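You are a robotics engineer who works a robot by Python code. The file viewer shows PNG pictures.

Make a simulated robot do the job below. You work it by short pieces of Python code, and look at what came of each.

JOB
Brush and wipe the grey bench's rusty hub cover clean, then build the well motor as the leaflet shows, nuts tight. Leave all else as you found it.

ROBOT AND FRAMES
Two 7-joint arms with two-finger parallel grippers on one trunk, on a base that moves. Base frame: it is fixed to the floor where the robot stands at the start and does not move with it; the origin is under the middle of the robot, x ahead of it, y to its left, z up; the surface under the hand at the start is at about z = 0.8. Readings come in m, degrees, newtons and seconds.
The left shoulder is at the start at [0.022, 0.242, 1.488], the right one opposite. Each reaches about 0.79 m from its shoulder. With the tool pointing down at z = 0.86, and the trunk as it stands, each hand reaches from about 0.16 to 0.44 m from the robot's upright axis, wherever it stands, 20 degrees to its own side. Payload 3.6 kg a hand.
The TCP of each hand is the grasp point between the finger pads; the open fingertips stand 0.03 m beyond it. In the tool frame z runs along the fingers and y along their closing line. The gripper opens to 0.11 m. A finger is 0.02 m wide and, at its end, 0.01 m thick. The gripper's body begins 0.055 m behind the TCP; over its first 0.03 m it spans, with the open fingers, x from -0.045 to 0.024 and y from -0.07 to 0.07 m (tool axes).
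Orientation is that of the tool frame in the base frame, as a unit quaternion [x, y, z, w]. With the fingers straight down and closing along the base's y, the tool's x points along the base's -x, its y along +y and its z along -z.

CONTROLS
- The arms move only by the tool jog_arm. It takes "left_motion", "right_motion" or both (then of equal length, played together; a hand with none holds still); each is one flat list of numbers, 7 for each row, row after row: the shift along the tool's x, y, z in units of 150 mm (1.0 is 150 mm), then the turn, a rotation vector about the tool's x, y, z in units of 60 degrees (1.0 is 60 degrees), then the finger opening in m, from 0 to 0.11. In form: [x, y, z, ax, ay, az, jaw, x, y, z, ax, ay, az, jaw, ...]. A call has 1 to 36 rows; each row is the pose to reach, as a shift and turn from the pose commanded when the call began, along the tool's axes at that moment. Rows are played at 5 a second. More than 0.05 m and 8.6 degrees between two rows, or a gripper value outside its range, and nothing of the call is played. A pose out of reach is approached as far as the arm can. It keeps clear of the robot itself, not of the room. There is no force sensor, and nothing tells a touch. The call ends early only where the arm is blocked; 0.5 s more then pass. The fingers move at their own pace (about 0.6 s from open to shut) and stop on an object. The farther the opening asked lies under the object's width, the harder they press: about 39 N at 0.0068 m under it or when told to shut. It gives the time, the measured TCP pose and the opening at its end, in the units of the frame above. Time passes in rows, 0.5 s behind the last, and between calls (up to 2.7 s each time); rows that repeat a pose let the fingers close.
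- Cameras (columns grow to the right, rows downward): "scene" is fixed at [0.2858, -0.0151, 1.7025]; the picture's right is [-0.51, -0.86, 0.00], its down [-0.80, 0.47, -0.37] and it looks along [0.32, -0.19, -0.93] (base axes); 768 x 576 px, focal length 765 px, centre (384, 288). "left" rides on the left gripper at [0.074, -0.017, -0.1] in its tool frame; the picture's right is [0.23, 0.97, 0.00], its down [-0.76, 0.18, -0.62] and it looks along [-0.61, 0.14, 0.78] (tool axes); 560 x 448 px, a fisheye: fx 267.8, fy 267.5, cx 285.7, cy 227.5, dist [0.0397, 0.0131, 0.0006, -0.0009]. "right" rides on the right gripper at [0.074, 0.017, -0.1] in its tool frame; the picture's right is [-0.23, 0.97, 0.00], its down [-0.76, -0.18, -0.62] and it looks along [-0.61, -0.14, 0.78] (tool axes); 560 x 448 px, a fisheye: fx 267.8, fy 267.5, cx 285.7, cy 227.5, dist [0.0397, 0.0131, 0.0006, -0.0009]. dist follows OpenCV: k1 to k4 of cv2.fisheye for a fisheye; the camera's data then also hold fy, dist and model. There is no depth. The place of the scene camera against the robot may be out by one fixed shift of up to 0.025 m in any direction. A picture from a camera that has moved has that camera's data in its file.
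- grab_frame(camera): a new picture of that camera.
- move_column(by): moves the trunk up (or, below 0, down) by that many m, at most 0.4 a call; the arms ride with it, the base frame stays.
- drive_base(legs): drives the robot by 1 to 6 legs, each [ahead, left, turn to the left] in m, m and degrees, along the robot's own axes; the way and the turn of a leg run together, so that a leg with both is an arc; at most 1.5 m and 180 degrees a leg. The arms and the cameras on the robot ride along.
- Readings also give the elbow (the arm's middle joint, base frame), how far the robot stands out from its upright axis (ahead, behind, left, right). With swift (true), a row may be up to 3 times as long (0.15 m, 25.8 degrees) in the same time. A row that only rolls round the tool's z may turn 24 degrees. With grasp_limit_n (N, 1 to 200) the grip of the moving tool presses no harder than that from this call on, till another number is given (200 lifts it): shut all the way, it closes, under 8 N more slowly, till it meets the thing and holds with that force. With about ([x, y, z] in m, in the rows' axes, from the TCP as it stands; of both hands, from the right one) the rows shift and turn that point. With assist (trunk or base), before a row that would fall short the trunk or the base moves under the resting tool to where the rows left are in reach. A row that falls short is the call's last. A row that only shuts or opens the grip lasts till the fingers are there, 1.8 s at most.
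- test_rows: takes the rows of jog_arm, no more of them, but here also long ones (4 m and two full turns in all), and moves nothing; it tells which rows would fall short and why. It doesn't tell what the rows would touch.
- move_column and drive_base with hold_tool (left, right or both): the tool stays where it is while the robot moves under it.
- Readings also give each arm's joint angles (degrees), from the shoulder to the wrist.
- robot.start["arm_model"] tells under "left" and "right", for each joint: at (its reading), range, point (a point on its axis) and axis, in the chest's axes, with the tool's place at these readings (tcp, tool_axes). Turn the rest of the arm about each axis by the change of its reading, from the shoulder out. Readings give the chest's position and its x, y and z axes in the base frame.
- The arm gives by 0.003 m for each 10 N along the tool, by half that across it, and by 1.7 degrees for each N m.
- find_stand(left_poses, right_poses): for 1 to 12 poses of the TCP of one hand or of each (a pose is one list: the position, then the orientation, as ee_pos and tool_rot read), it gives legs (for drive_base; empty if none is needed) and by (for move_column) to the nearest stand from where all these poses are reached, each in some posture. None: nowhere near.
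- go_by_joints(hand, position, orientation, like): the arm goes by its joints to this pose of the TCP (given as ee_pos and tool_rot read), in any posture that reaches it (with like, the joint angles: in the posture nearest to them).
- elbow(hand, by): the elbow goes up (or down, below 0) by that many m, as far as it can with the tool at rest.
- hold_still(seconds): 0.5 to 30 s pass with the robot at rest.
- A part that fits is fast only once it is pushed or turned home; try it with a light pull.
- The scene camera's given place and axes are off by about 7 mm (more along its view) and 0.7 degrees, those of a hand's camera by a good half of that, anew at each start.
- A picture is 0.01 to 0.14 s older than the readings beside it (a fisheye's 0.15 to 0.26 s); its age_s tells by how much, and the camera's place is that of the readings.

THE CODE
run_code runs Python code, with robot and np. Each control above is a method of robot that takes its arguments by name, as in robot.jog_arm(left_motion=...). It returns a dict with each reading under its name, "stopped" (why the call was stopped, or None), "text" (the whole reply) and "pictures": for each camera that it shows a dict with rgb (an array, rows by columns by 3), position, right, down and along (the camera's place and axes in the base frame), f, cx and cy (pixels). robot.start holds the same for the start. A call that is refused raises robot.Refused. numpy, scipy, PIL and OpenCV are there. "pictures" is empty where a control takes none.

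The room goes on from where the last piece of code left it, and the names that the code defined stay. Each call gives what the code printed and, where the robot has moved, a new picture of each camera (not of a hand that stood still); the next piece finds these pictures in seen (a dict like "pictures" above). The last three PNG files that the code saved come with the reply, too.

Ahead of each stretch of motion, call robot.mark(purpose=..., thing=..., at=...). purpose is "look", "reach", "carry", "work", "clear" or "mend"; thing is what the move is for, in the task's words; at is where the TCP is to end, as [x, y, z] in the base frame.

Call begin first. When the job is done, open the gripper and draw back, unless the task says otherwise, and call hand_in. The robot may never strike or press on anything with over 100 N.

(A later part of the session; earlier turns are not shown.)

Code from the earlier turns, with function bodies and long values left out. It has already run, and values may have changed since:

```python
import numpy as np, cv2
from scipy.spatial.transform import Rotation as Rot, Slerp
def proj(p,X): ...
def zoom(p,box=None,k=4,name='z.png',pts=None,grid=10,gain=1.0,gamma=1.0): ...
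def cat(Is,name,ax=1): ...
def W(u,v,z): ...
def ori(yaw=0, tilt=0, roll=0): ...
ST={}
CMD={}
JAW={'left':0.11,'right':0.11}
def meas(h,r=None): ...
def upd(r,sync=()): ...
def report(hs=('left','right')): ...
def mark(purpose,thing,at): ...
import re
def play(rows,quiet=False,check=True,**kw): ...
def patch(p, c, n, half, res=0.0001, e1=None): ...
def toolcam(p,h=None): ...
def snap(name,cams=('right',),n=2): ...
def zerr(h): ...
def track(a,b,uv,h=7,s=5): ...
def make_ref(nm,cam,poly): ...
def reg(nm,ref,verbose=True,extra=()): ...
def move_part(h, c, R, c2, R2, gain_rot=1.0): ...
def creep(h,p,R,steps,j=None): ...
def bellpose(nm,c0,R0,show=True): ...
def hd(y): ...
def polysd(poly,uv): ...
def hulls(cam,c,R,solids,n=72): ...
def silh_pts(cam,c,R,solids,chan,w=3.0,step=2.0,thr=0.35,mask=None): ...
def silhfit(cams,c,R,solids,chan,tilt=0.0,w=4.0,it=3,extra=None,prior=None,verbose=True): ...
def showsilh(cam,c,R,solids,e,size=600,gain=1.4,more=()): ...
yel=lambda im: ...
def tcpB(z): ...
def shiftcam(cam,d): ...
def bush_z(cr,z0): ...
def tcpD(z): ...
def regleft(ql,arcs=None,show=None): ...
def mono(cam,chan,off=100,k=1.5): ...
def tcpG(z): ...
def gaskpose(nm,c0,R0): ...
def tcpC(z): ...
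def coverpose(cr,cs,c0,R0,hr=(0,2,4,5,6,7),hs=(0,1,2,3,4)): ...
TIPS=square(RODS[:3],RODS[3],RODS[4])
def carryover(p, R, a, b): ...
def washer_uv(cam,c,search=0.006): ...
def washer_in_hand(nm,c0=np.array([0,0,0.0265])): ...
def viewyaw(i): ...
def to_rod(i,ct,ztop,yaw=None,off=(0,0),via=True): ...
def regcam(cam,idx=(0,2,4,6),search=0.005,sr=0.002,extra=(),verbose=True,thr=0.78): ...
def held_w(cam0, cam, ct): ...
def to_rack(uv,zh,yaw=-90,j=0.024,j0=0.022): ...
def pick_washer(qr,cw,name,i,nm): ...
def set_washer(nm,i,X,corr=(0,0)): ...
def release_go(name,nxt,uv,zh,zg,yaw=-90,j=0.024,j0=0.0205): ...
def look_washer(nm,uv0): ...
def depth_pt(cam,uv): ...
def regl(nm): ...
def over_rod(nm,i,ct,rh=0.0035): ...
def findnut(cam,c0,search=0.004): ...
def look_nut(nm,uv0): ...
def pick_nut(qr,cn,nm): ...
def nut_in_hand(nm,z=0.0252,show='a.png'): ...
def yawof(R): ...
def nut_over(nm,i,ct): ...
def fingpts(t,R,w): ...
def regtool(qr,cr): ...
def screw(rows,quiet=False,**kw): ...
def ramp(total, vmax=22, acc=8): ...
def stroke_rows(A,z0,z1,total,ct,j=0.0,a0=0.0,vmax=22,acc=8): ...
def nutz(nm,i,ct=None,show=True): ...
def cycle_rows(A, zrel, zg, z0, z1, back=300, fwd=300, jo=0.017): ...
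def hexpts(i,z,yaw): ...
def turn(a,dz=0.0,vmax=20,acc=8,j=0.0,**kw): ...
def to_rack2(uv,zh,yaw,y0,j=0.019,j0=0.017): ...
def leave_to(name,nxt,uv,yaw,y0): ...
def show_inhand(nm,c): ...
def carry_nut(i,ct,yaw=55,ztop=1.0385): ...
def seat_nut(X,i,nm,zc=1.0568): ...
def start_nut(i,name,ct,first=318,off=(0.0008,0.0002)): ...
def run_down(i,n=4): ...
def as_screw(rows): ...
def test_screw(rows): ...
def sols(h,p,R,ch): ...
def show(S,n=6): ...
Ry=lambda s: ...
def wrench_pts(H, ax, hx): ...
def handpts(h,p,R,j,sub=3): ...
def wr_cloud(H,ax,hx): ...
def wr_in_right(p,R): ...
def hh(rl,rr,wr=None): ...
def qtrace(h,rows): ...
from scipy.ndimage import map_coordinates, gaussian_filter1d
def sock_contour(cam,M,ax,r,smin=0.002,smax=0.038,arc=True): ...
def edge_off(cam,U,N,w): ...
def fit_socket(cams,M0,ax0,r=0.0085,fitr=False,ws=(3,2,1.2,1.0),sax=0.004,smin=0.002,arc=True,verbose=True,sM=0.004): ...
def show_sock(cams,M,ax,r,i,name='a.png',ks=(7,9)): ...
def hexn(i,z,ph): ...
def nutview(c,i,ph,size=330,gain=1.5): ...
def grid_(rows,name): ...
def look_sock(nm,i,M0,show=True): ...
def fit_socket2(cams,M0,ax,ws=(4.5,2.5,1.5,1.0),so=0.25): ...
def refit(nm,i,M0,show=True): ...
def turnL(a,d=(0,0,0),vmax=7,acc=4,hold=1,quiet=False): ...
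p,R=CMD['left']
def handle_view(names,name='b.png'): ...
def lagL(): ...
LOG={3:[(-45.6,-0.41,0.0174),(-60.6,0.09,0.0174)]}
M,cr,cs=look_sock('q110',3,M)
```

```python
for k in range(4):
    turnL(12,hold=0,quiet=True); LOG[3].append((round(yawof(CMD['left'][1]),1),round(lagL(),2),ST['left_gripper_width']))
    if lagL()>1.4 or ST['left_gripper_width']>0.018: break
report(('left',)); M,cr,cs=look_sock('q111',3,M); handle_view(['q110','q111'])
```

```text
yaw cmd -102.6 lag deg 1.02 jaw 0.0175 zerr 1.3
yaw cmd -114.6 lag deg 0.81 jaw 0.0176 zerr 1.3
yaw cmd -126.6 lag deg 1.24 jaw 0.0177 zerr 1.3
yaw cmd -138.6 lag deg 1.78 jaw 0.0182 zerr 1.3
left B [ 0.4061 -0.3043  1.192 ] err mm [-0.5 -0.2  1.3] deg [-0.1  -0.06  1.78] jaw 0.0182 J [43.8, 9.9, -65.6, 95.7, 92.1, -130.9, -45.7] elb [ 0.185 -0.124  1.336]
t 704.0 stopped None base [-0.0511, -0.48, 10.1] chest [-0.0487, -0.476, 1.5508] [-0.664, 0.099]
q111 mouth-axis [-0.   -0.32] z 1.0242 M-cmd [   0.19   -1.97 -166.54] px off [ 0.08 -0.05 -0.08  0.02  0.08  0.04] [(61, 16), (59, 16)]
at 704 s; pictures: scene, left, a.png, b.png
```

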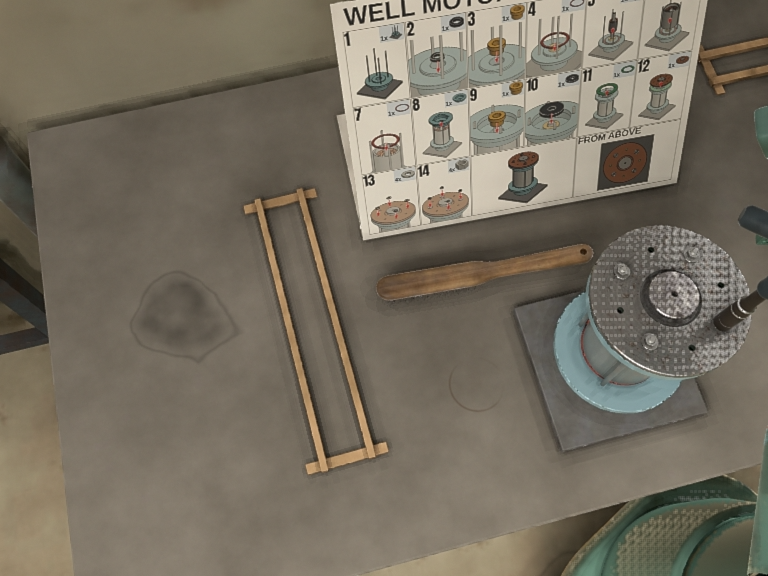

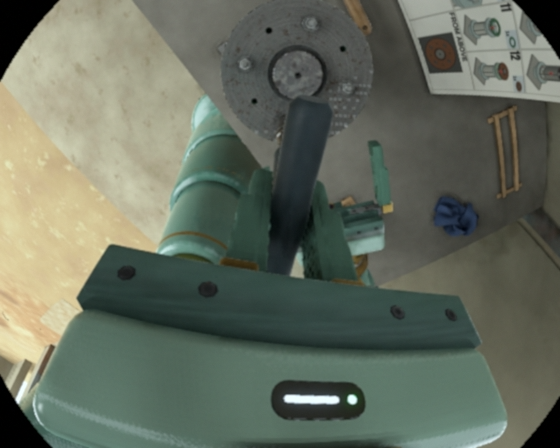

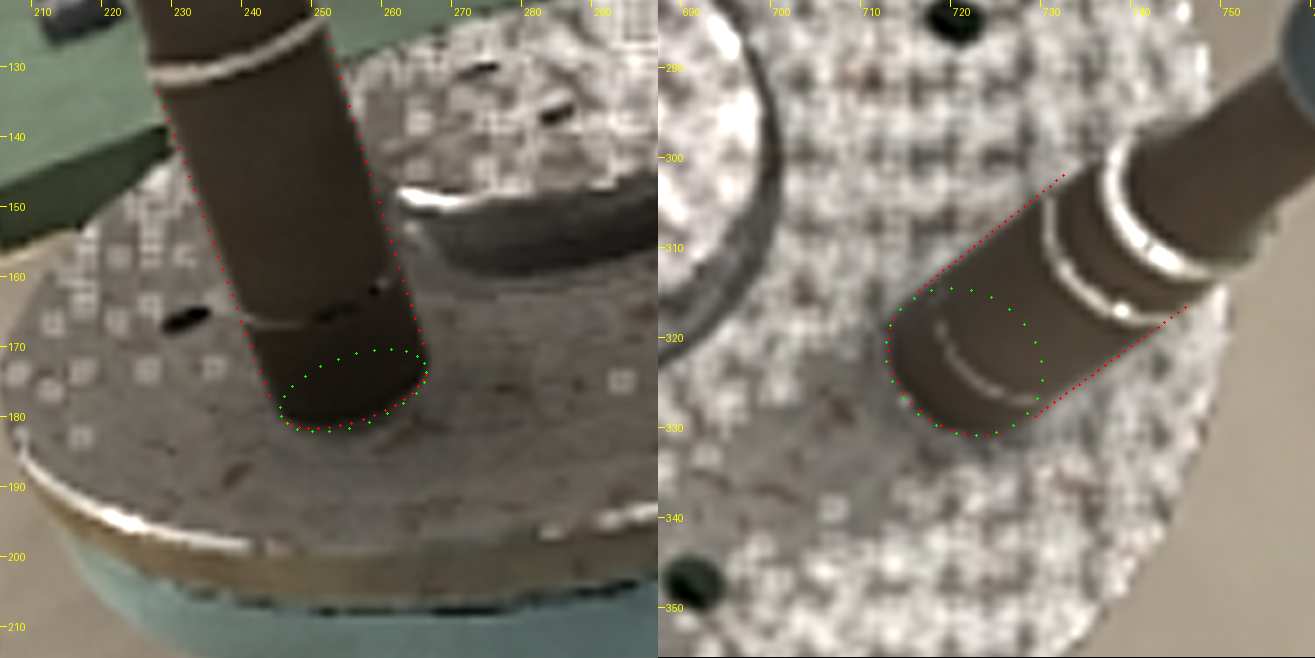

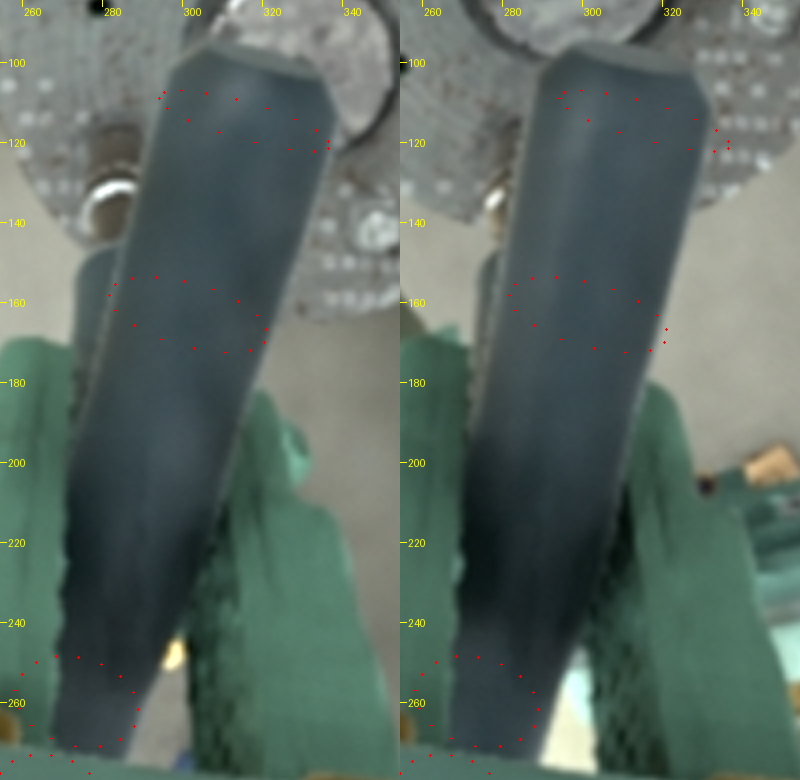

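```python
def handle_twist(nm):
    tc=toolcam(nm+'_l'); out=[]
    for s in (0.035,0.042,0.049):
        c=np.array([s,0,0.003]); C=tc['position']; d=C-c; d[0]=0; D=np.linalg.norm(d); e1=d/D; e2=np.cross([1,0,0],e1); r=0.00875; a0=np.arccos(r/D); o=[]
        for sg in (1,-1):
            n=np.cos(a0)*e1+sg*np.sin(a0)*e2; U=proj(tc,(c+r*n)[None]); V=proj(tc,(c+(r+0.001)*n)[None])-U; k=np.linalg.norm(V); of,ok=edge_off(tc,U,V/k,22); o.append(of[0]/k*np.sign(n[1]))
        out.append(np.degrees(np.mean(o)*0.001/s))
    return np.round(out,1)
for n in ('q108','q109','q110','q111'): print(n,handle_twist(n))
turnL(8,hold=0,quiet=True); LOG[3].append((round(yawof(CMD['left'][1]),1),round(lagL(),2),ST['left_gripper_width']))
report(('left',)); M,cr,cs=look_sock('q112',3,M,show=False); handle_view(['q111','q112']); print(handle_twist('q112'))
```

```text
q108 [5.4 5.8 0.9]
q109 [1.7 3.1 5.4]
q110 [-1.   0.   0.2]
q111 [-3.3 -4.1 -2.5]
yaw cmd -146.6 lag deg 1.49 jaw 0.0182 zerr 1.3
left B [ 0.4063 -0.3041  1.192 ] err mm [-0.3 -0.   1.3] deg [-0.1  -0.05  1.49] jaw 0.0182 J [43.9, 10.0, -65.6, 95.6, 92.1, -130.7, -54.1] elb [ 0.183 -0.121  1.333]
t 704.7 stopped None base [-0.0511, -0.48, 10.1] chest [-0.0487, -0.4762, 1.5508] [-0.664, 0.099]
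q112 mouth-axis [ 0.01 -0.27] z 1.0242 M-cmd [   0.2    -1.92 -166.55] px off [ 0.08 -0.05 -0.06  0.02  0.08  0.02] [(58, 17), (56, 15)]
[-2.5 -4.2 -1.2]
at 705 s; pictures: scene, left, b.png
```

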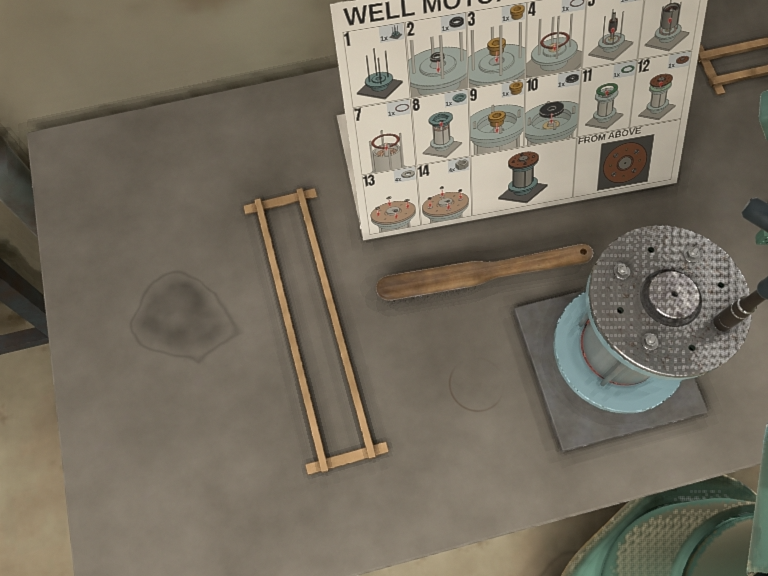

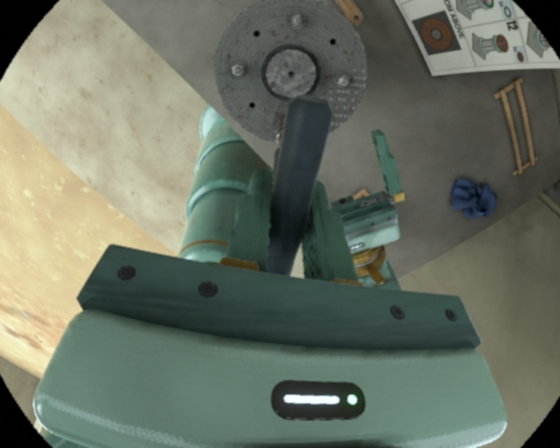

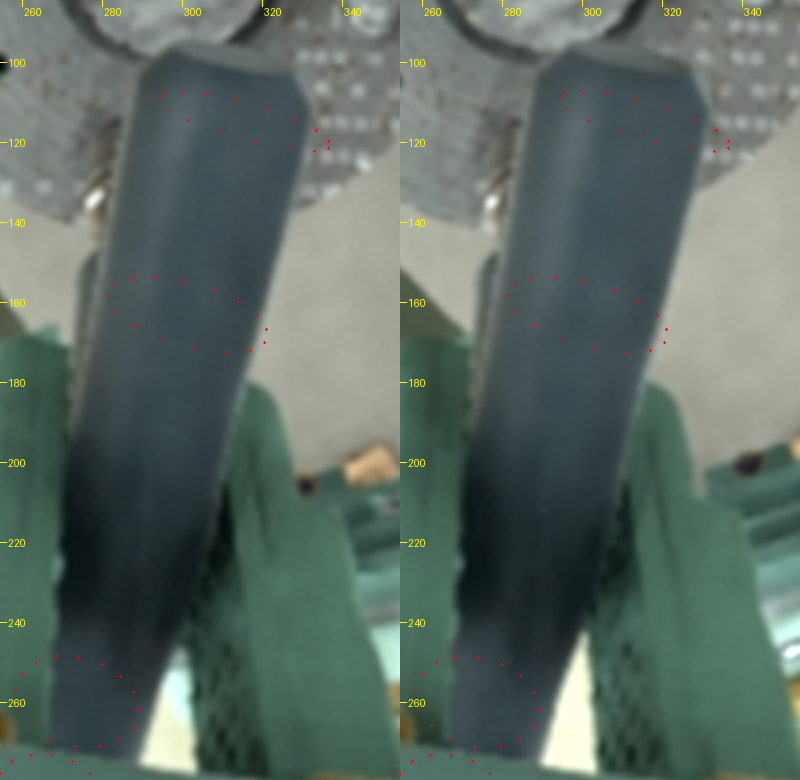

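```python
for k in range(3):
    turnL(10,hold=0,quiet=True); LOG[3].append((round(yawof(CMD['left'][1]),1),round(lagL(),2),ST['left_gripper_width']))
    if lagL()>2.4 or ST['left_gripper_width']>0.0192: break
report(('left',)); M,cr,cs=look_sock('q113',3,M); handle_view(['q112','q113'])
```

```text
yaw cmd -156.6 lag deg 1.89 jaw 0.0196 zerr 1.3
left B [ 0.4058 -0.3042  1.192 ] err mm [-0.8 -0.2  1.3] deg [-0.04  0.11  1.89] jaw 0.0196 J [44.0, 10.1, -65.8, 95.7, 92.3, -130.6, -63.6] elb [ 0.186 -0.122  1.331]
t 705.5 stopped None base [-0.0511, -0.48, 10.1] chest [-0.0486, -0.4763, 1.5508] [-0.664, 0.099]
q113 mouth-axis [-0.  -0.2] z 1.0242 M-cmd [   0.19   -1.85 -166.46] px off [ 0.13 -0.07 -0.05  0.04  0.12  0.04] [(56, 14), (56, 15)]
at 706 s; pictures: scene, left, a.png, b.png
```

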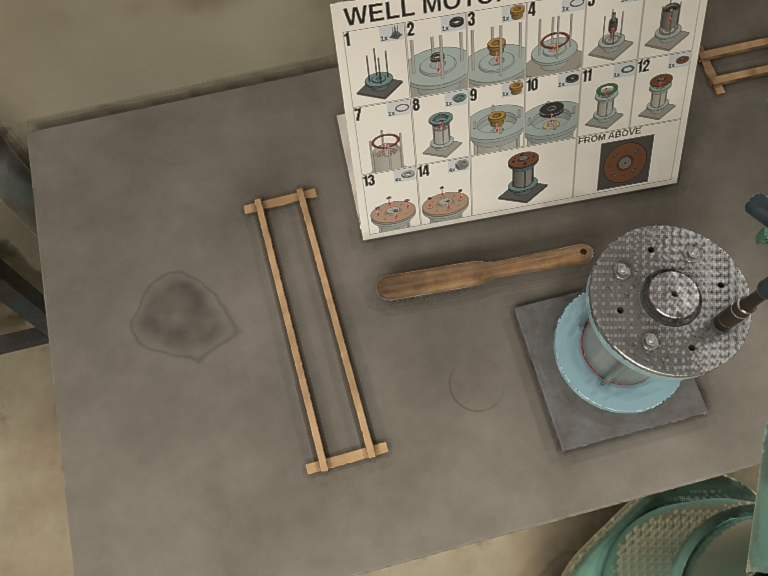

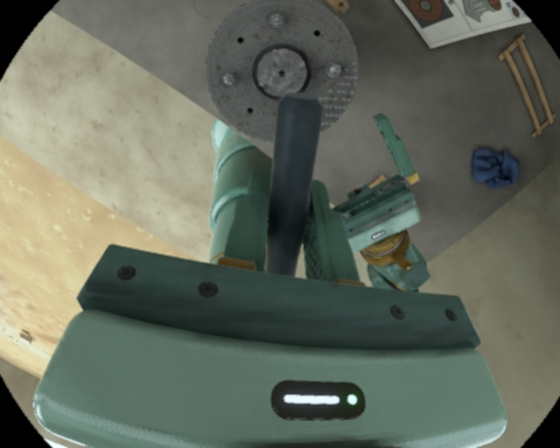

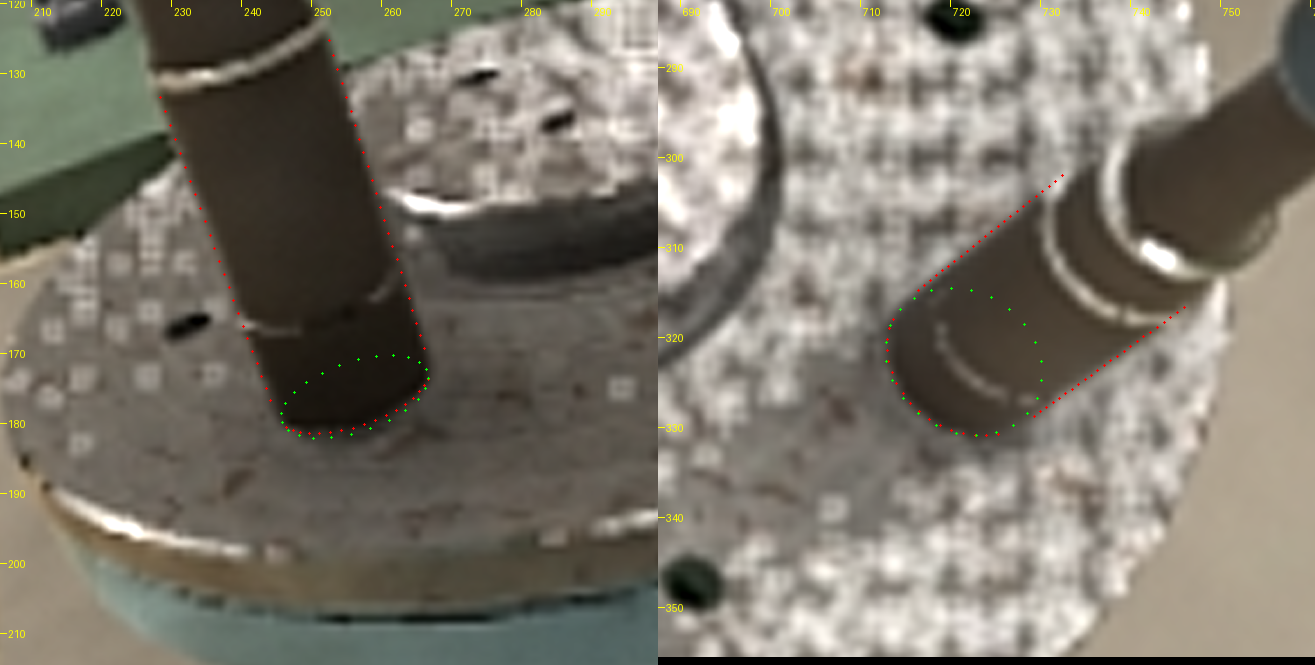

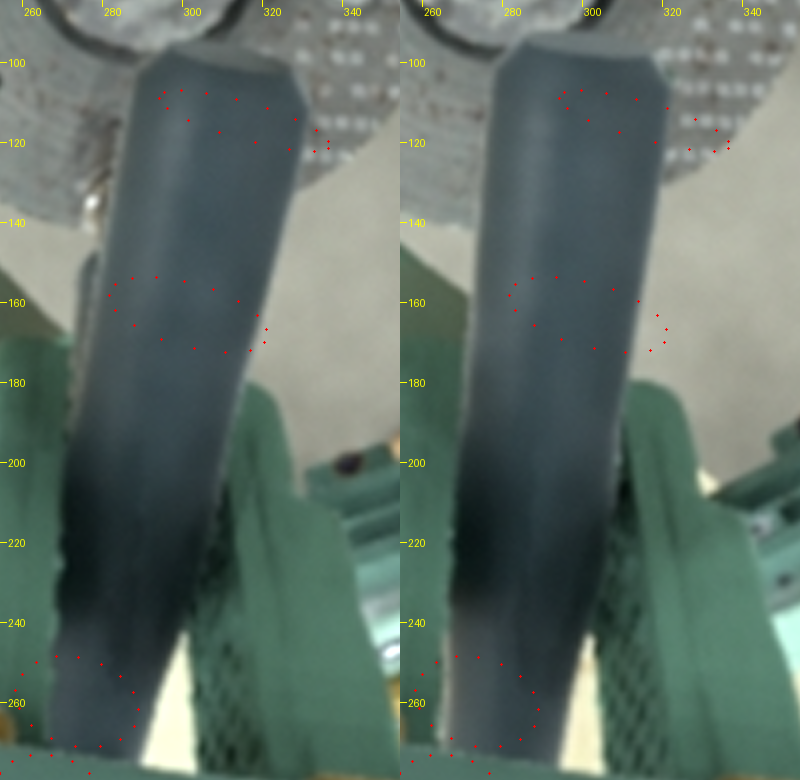

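```python
def twist2(nm):
    tc=toolcam(nm+'_l'); o,Xg,Yg,*_=patch(tc,np.array([0,0,0.003]),np.array([0,0,1.]),0.066,0.0005) if False else (None,None,None)
    im=np.asarray(tc['rgb'],float); g=im.mean(2)-1.5*(im[...,2]-im[...,0]); best=[]
    for th in np.arange(-45,10,0.25):
        h=np.array([np.cos(np.radians(th)),np.sin(np.radians(th)),0]); sc=0; U=[];N=[]
        for s in np.arange(0.034,0.056,0.002):
            c=h*s+[0,0.0004,0.002]; d=tc['position']-c; d-=h*(d@h); D=np.linalg.norm(d); e1=d/D; e2=np.cross(h,e1); r=0.0087; a0=np.arccos(r/D)
            for sg in (1,-1):
                n=np.cos(a0)*e1+sg*np.sin(a0)*e2; U.append(c+(r-0.0009)*n); N.append(c+(r+0.0009)*n)
        U=proj(tc,np.array(U)); N=proj(tc,np.array(N)); best.append(np.mean(map_coordinates(g,[N[:,1],N[:,0]],order=1)-map_coordinates(g,[U[:,1],U[:,0]],order=1)))
    return float(np.arange(-45,10,0.25)[int(np.argmax(best))])
print([twist2(n) for n in ('q108','q109','q110','q111','q112','q113')])
def step(i,a,nm):
    turnL(a,hold=0,quiet=True); snap(nm,('left',),n=2); tw=twist2(nm); y=yawof(CMD['left'][1]); LOG[i].append((round(y,1),round(lagL(),2),ST['left_gripper_width'],tw)); print('   twist',tw,'wrench yaw',round(y+lagL()-tw,1)); return tw
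for k in range(2):
    tw=step(3,10,'q114')
    if lagL()>3.4 or tw<-22: break
report(('left',)); M,cr,cs=look_sock('q114',3,M); handle_view(['q113','q114'])
```

```text
[0.25, 0.25, -0.25, -3.0, -3.25, -7.75]
yaw cmd -166.6 lag deg 1.91 jaw 0.021 zerr 1.2
   twist -10.75 wrench yaw -153.9
yaw cmd -176.6 lag deg 1.93 jaw 0.0214 zerr 1.2
   twist -12.75 wrench yaw -161.9
left B [ 0.4058 -0.3043  1.1919] err mm [-0.8 -0.3  1.2] deg [0.11 0.02 1.93] jaw 0.0214 J [43.6, 9.8, -65.3, 95.6, 92.1, -131.2, -83.4] elb [ 0.183 -0.125  1.333]
t 707.4 stopped None base [-0.0511, -0.48, 10.1] chest [-0.0489, -0.4765, 1.5509] [-0.664, 0.099]
q114 mouth-axis [-0.04 -0.13] z 1.0242 M-cmd [   0.15   -1.78 -166.51] px off [ 0.15 -0.09 -0.07  0.05  0.19  0.04] [(57, 17), (59, 16)]
at 707 s; pictures: scene, left, a.png, b.png
```

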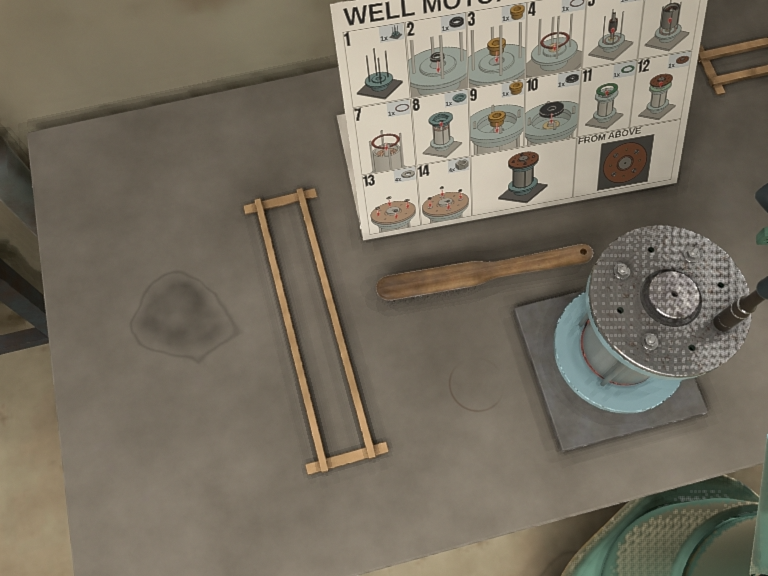

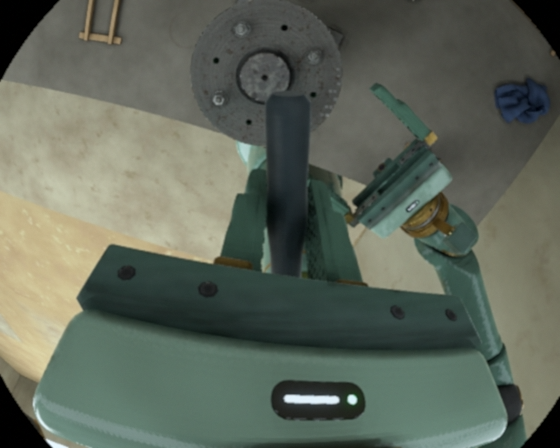

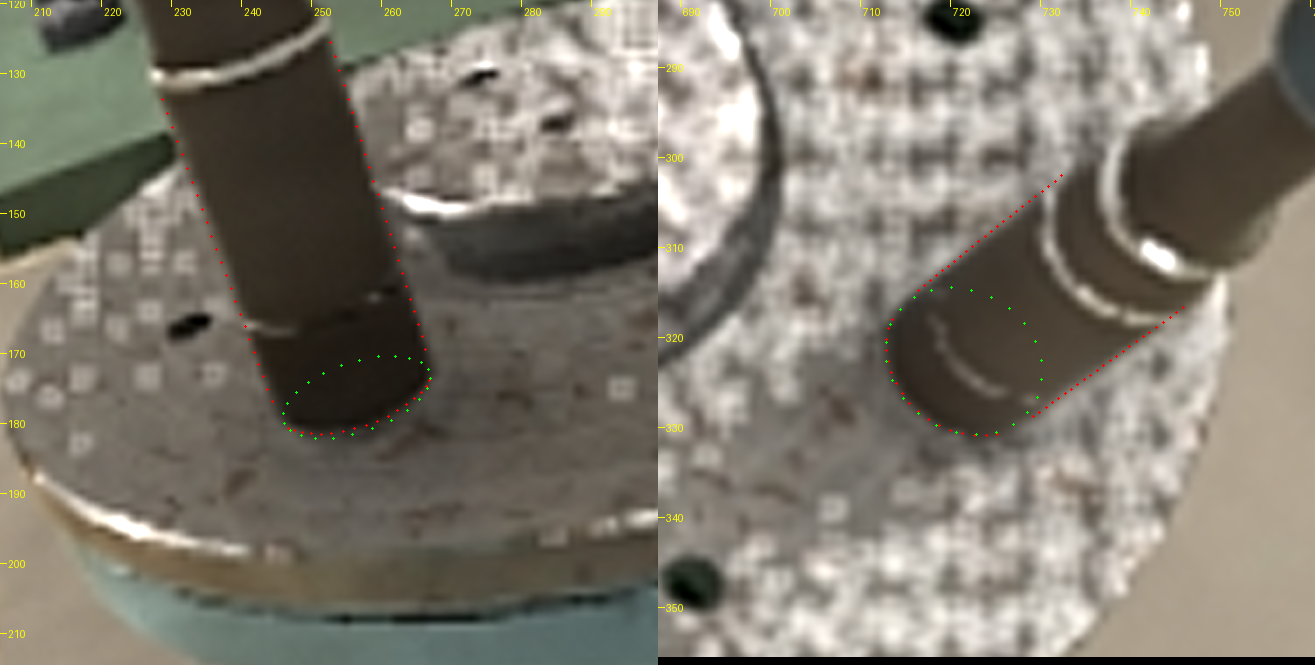

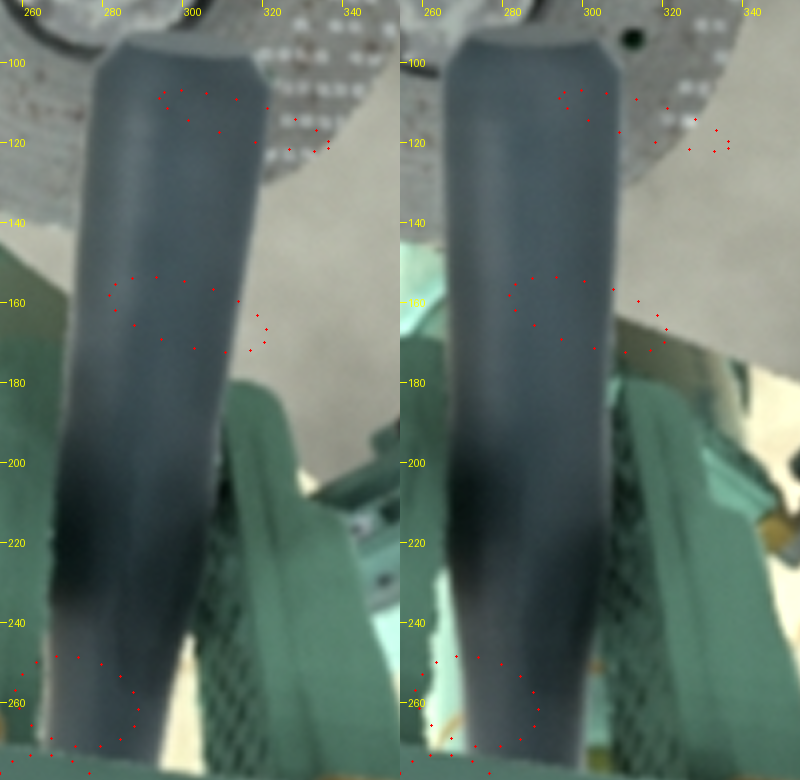

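```python
for k in range(3):
    tw=step(3,15,'q115')
    if lagL()>3.4 or tw<-26: break
report(('left',)); M,cr,cs=look_sock('q115',3,M); handle_view(['q114','q115'])
```

```text
yaw cmd 168.4 lag deg 2.42 jaw 0.0232 zerr 1.1
   twist -16.25 wrench yaw 187.1
yaw cmd 153.4 lag deg 2.25 jaw 0.0249 zerr 2.2
   twist -20.25 wrench yaw 175.9
yaw cmd 138.4 lag deg 2.73 jaw 0.0266 zerr 2.2
   twist -23.25 wrench yaw 164.4
left B [ 0.4043 -0.3026  1.1929] err mm [-2.3  1.5  2.2] deg [0.36 0.04 2.73] jaw 0.0266 J [42.6, 9.3, -64.2, 95.8, 91.9, -133.2, -127.2] elb [ 0.182 -0.126  1.329]
t 710.3 stopped None base [-0.0511, -0.48, 10.1] chest [-0.0491, -0.4766, 1.5507] [-0.664, 0.099]
q115 mouth-axis [ 0.13 -0.18] z 1.0242 M-cmd [   0.32   -1.83 -166.56] px off [ 0.09 -0.06 -0.09  0.06  0.16  0.09] [(59, 17), (59, 16)]
at 710 s; pictures: scene, left, a.png, b.png
```

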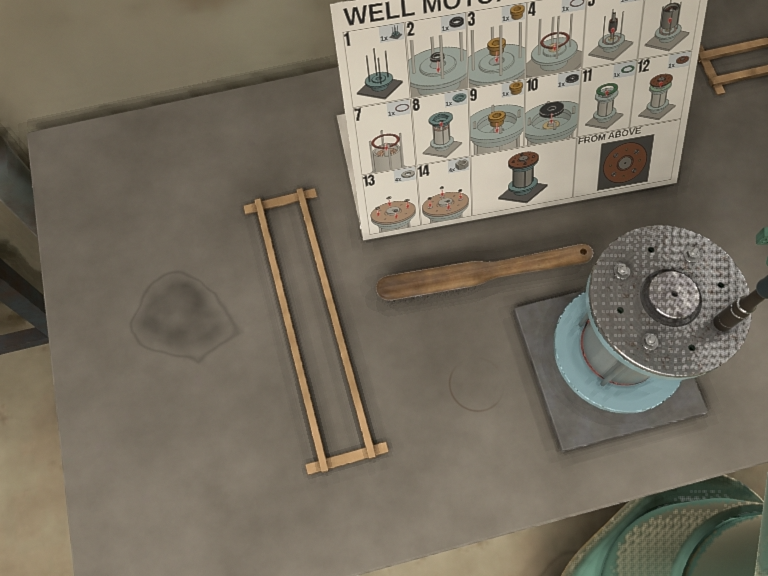

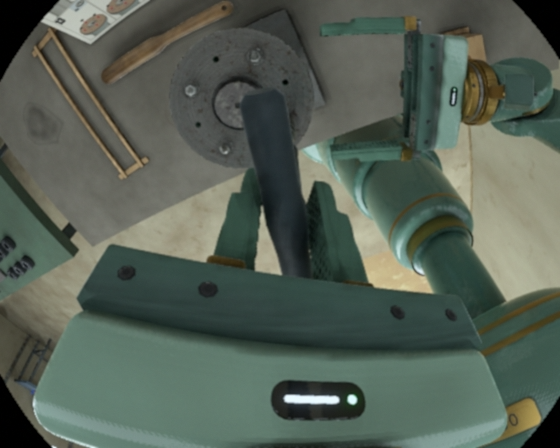

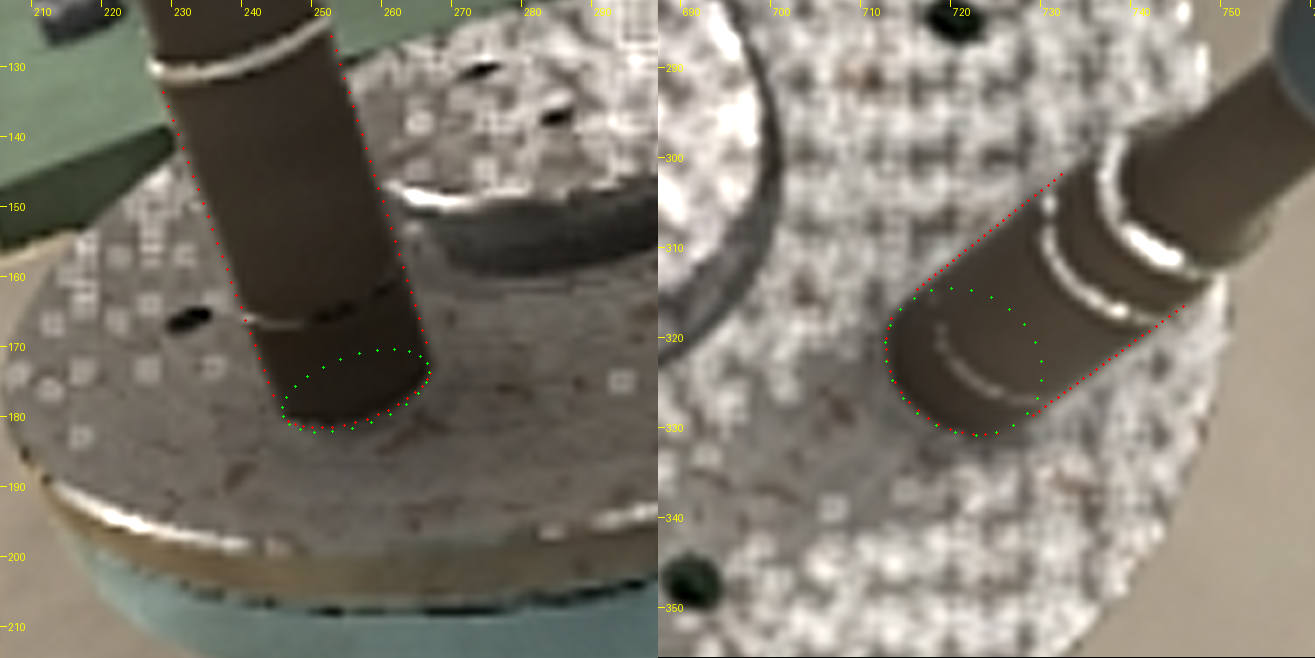

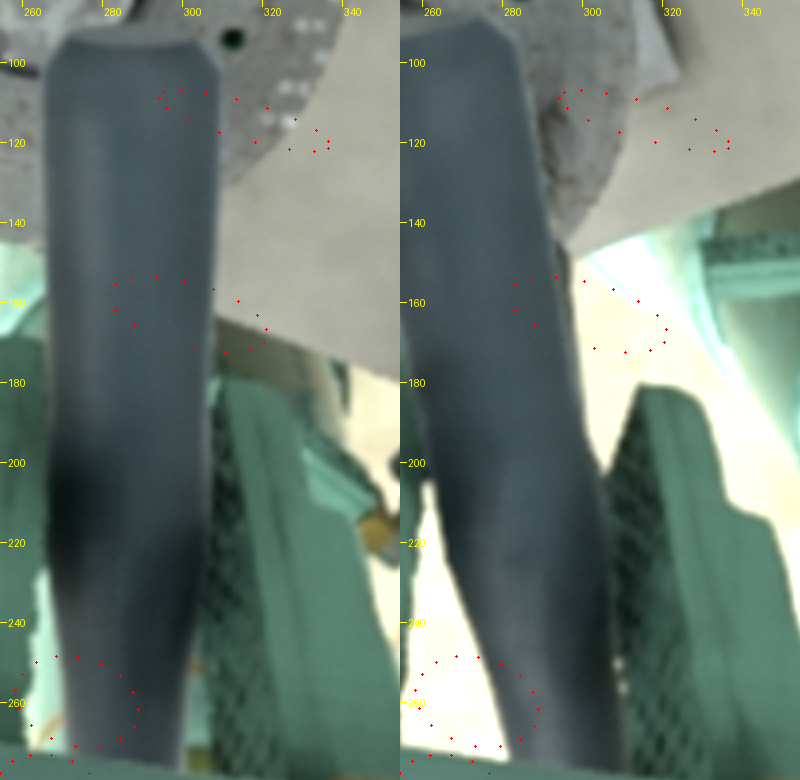

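```python
for k in range(2):
    tw=step(3,18,'q116')
    if lagL()>3.8 or tw<-33: break
report(('left',)); M,cr,cs=look_sock('q116',3,M); print(LOG[3])
```

```text
yaw cmd 120.4 lag deg 2.85 jaw 0.0278 zerr 2.2
   twist -25.75 wrench yaw 149.0
yaw cmd 102.4 lag deg 3.36 jaw 0.0301 zerr 1.9
   twist -29.0 wrench yaw 134.8
left B [ 0.4067 -0.3036  1.1926] err mm [0.1 0.5 1.9] deg [-0.04  0.16  3.36] jaw 0.0301 J [43.0, 9.6, -64.5, 95.5, 91.9, -132.0, -163.1] elb [ 0.186 -0.125  1.33 ]
t 712.5 stopped None base [-0.0511, -0.48, 10.1] chest [-0.0496, -0.4757, 1.5494] [-0.664, 0.099]
q116 mouth-axis [ 0.05 -0.16] z 1.0242 M-cmd [   0.24   -1.82 -166.51] px off [ 0.09 -0.07 -0.08  0.06  0.19  0.08] [(58, 16), (58, 16)]
[(-45.6, -0.41, 0.0174), (-60.6, 0.09, 0.0174), (-70.6, np.float64(0.41), 0.0174), (-80.6, np.float64(0.6), 0.0174), (-90.6, np.float64(0.59), 0.0174), (-102.6, np.float64(1.02), 0.0175), (-114.6, np.float64(0.81), 0.0176), (-126.6, np.float64(1.24), 0.0177), (-138.6, np.float64(1.78), 0.0182), (-146.6, np.float64(1.49), 0.0182), (-156.6, np.float64(1.89), 0.0196), (-166.6, np.float64(1.91), 0.021, -10.75), (-176.6, np.float64(1.93), 0.0214, -12.75), (168.4, np.float64(2.42), 0.0232, -16.25), (153.4, np.float64(2.25), 0.0249, -20.25), (138.4, np.float64(2.73), 0.0266, -23.25), (120.4, np.float64(2.85), 0.0278, -25.75), (102.4, np.float64(3.36), 0.0301, -29.0)]
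at 712 s; pictures: scene, left, a.png
```

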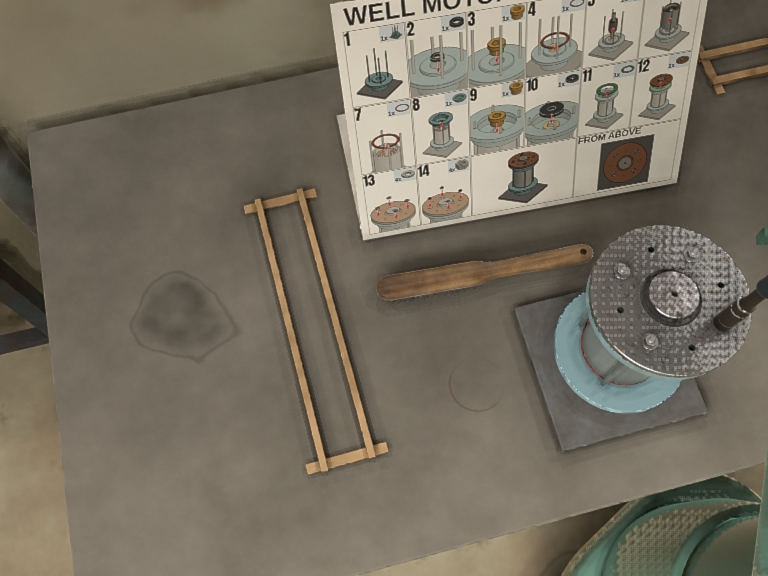

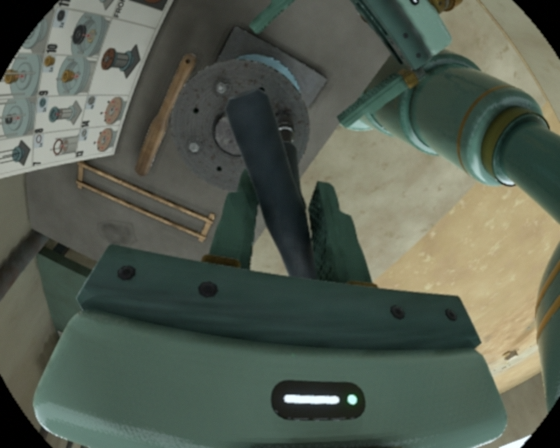

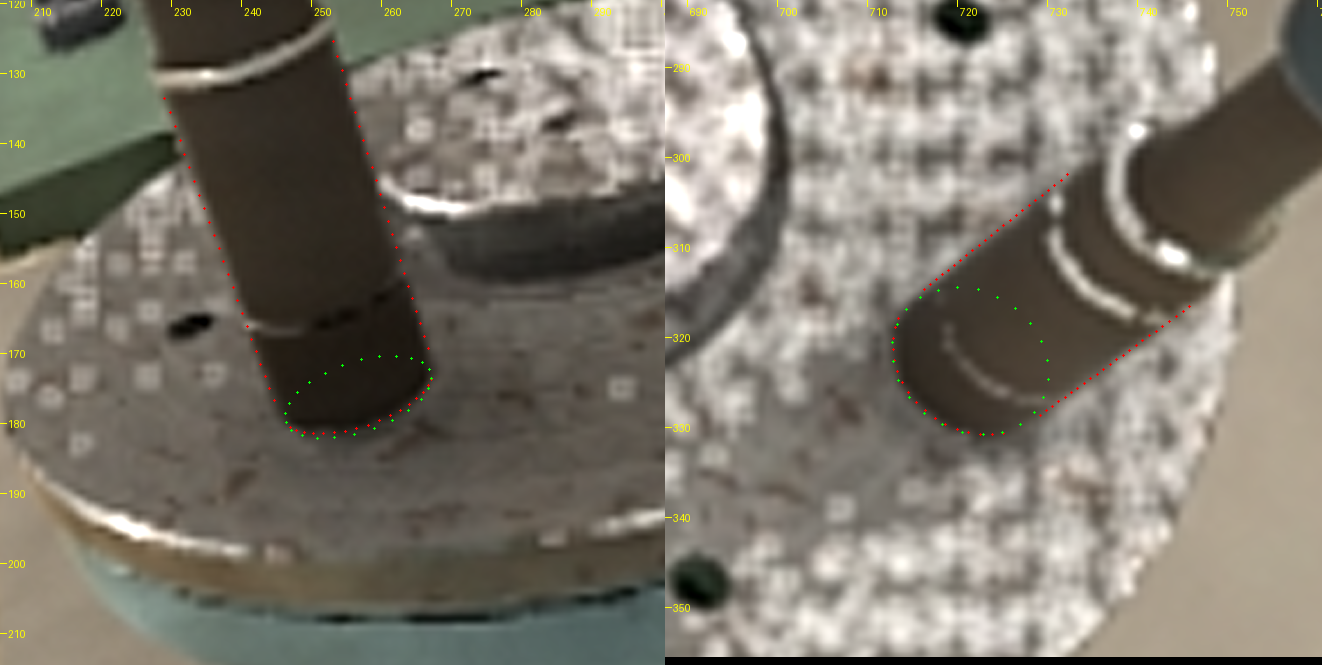

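```python
def screwL(rows,quiet=False,**kw):
    p0,R0=CMD['left']; flat=[]
    for p_,a,j in rows: flat+=[float(x) for x in R0.inv().apply(np.asarray(p_)-p0)/0.15]+[0.0,0.0,float(a)/60,float(j)]
    r=robot.jog_arm(left_motion=flat,**kw); upd(r)
    CMD['left']=(np.array(rows[-1][0],float),R0*Rot.from_rotvec([0,0,np.radians(rows[-1][1])])); JAW['left']=rows[-1][2]
    if not quiet or r['stopped']: report(('left',))
    ex=[l for l in r['text'].split('\n') if not re.match(r'(clock|left_|right_|trunk tr|robot x|stands out|chest|left joints|right joints)',l) and l.strip()]
    if ex: print(ex)
    return r
def unload(back,name):
    p,R=CMD['left']; rb=ramp(-back,8,5); mark('clear',name,p+[0,0,0.022])
    rows=[(p,a,0.0) for a in rb]+[(p+[0,0,dz],-back,0.0) for dz in (0.003,0.009,0.017,0.022)]
    screwL(rows)
unload(36,'near-right nut with the wrench')
M,cr,cs=look_sock('q117',3,np.r_[TIPS[3][:2],1.045]); print('twist',twist2('q117'),'lag',lagL()); handle_view(['q108','q117'])
```

```text
left B [ 0.4049 -0.3042  1.213 ] err mm [-1.7 -0.1  0.3] deg [ 0.03  0.11 -0.14] jaw 0.0171 J [45.8, 10.1, -65.2, 97.9, 97.6, -135.3, -125.8] elb [ 0.191 -0.12   1.342]
t 714.9 stopped None base [-0.0511, -0.48, 10.1] chest [-0.0496, -0.4767, 1.5502] [-0.664, 0.099]
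q117 mouth-axis [-0.37  0.14] z 1.0452 M-cmd [  -0.18   -1.51 -167.48] px off [ 0.14 -0.09 -0.21  0.08  0.23  0.08] [(61, 16), (63, 17)]
twist -0.25 lag -0.1420357548323006
at 715 s; pictures: scene, left, a.png, b.png
```

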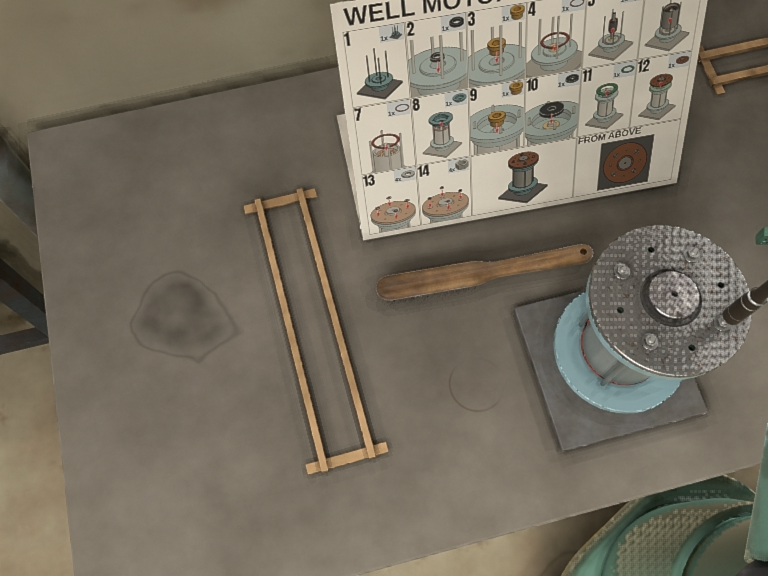

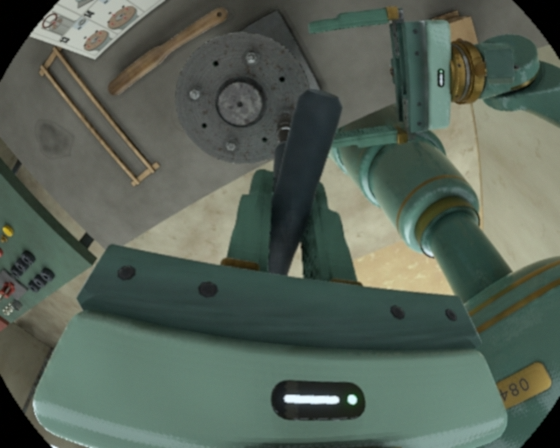

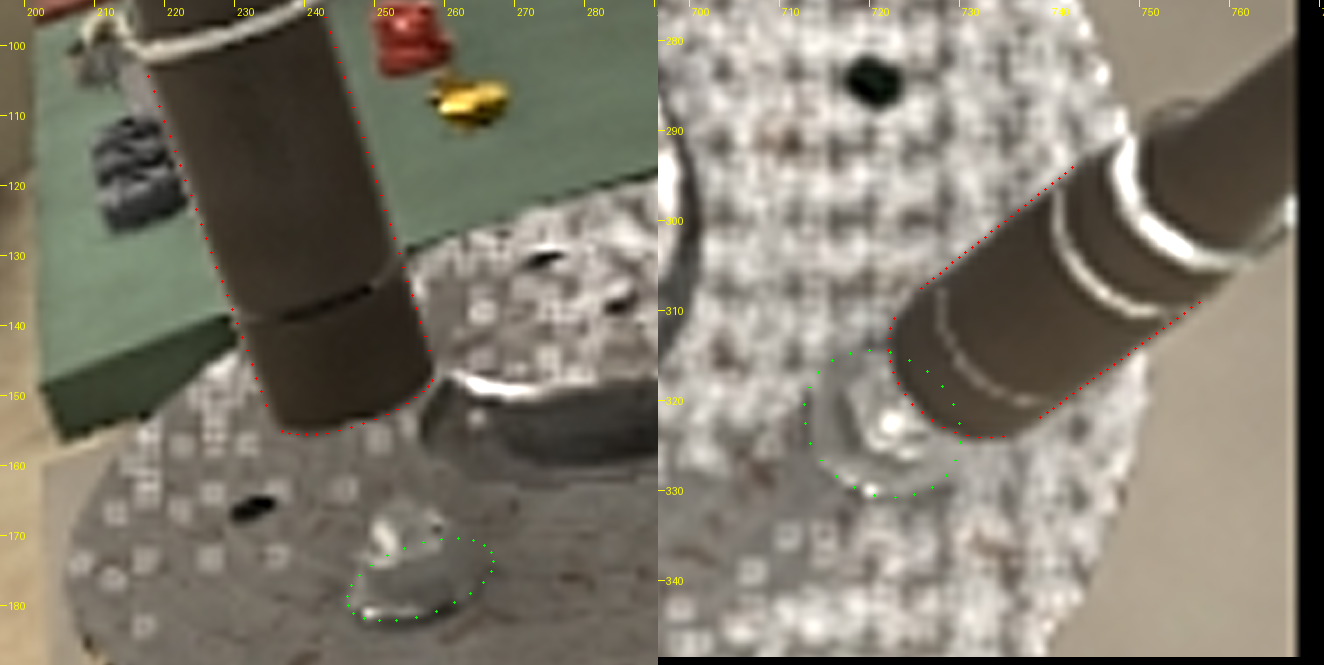

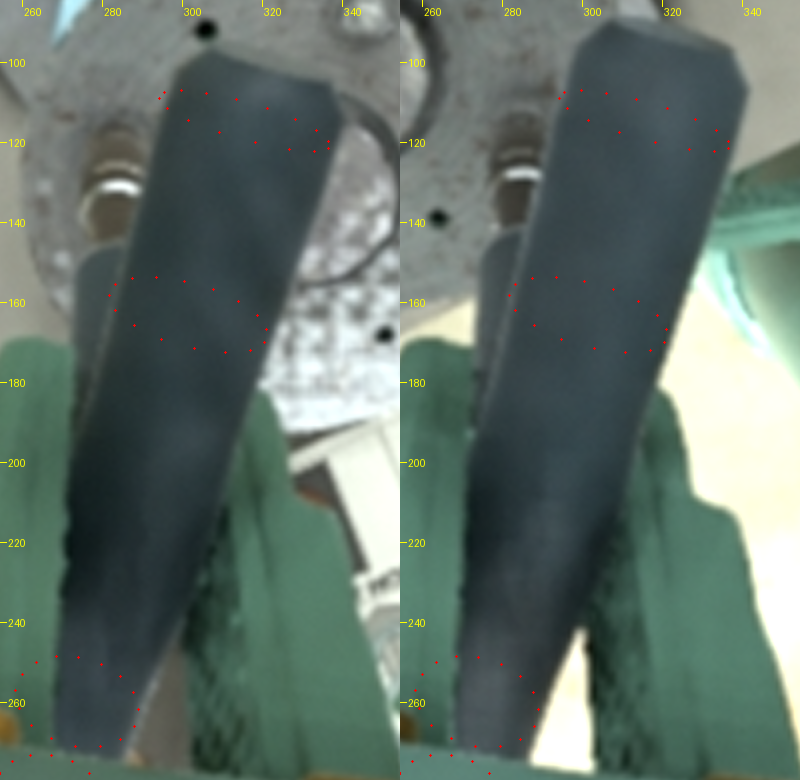

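```python
DL=W(-0.00117,-0.00105,0); EL=np.array([0.00105,-0.0003,0]); ZL=0.1677
def cmdL(i,yaw,zm): return np.r_[(TIPS[i]-DL-ori(yaw).apply(EL))[:2],zm+ZL]
def travel(i,y0,y1,name):
    p,R=CMD['left']; t=cmdL(i,y1,1.0335); mark('carry',name,t); ra=ramp(y0-y1,17,6); n=len(ra); rows=[]
    for k,a in enumerate(ra):
        s=min(1,(k+1)/(n-3)); s=s*s*(3-2*s); z=p[2] if k<n-3 else p[2]+(t[2]-p[2])*[0.3,0.65,0.9][k-(n-3)]
        rows.append((np.r_[p[:2]+(t[:2]-p[:2])*s,z],a,0.0))
    rows+=[(t,ra[-1],0.0)]*2; screwL(rows,swift=True)
travel(0,-221.6,0,'wrench to the far-left nut')
M,cr,cs=look_sock('q118',0,np.r_[TIPS[0][:2],1.0335]); print(yawof(CMD['left'][1]),twist2('q118'),lagL())
```

```text
left B [ 0.4797 -0.2322  1.2007] err mm [-1.   0.2 -0.5] deg [-0.16  0.32 -0.21] jaw 0.0171 J [54.5, 9.6, -65.1, 75.7, 91.7, -118.5, 69.9] elb [ 0.22  -0.109  1.379]
t 718.3 stopped None base [-0.0511, -0.48, 10.1] chest [-0.0496, -0.4768, 1.5507] [-0.664, 0.099]
q118 mouth-axis [-0.86 -0.45] z 1.0315 M-cmd [  -3.08   -1.8  -169.68] px off [ 0.28 -0.23 -0.35  0.04  0.4  -0.4 ] [(51, 12), (54, 15)]
5.684341886080802e-14 0.0 -0.21158645861207823
at 718 s; pictures: scene, left, a.png
```

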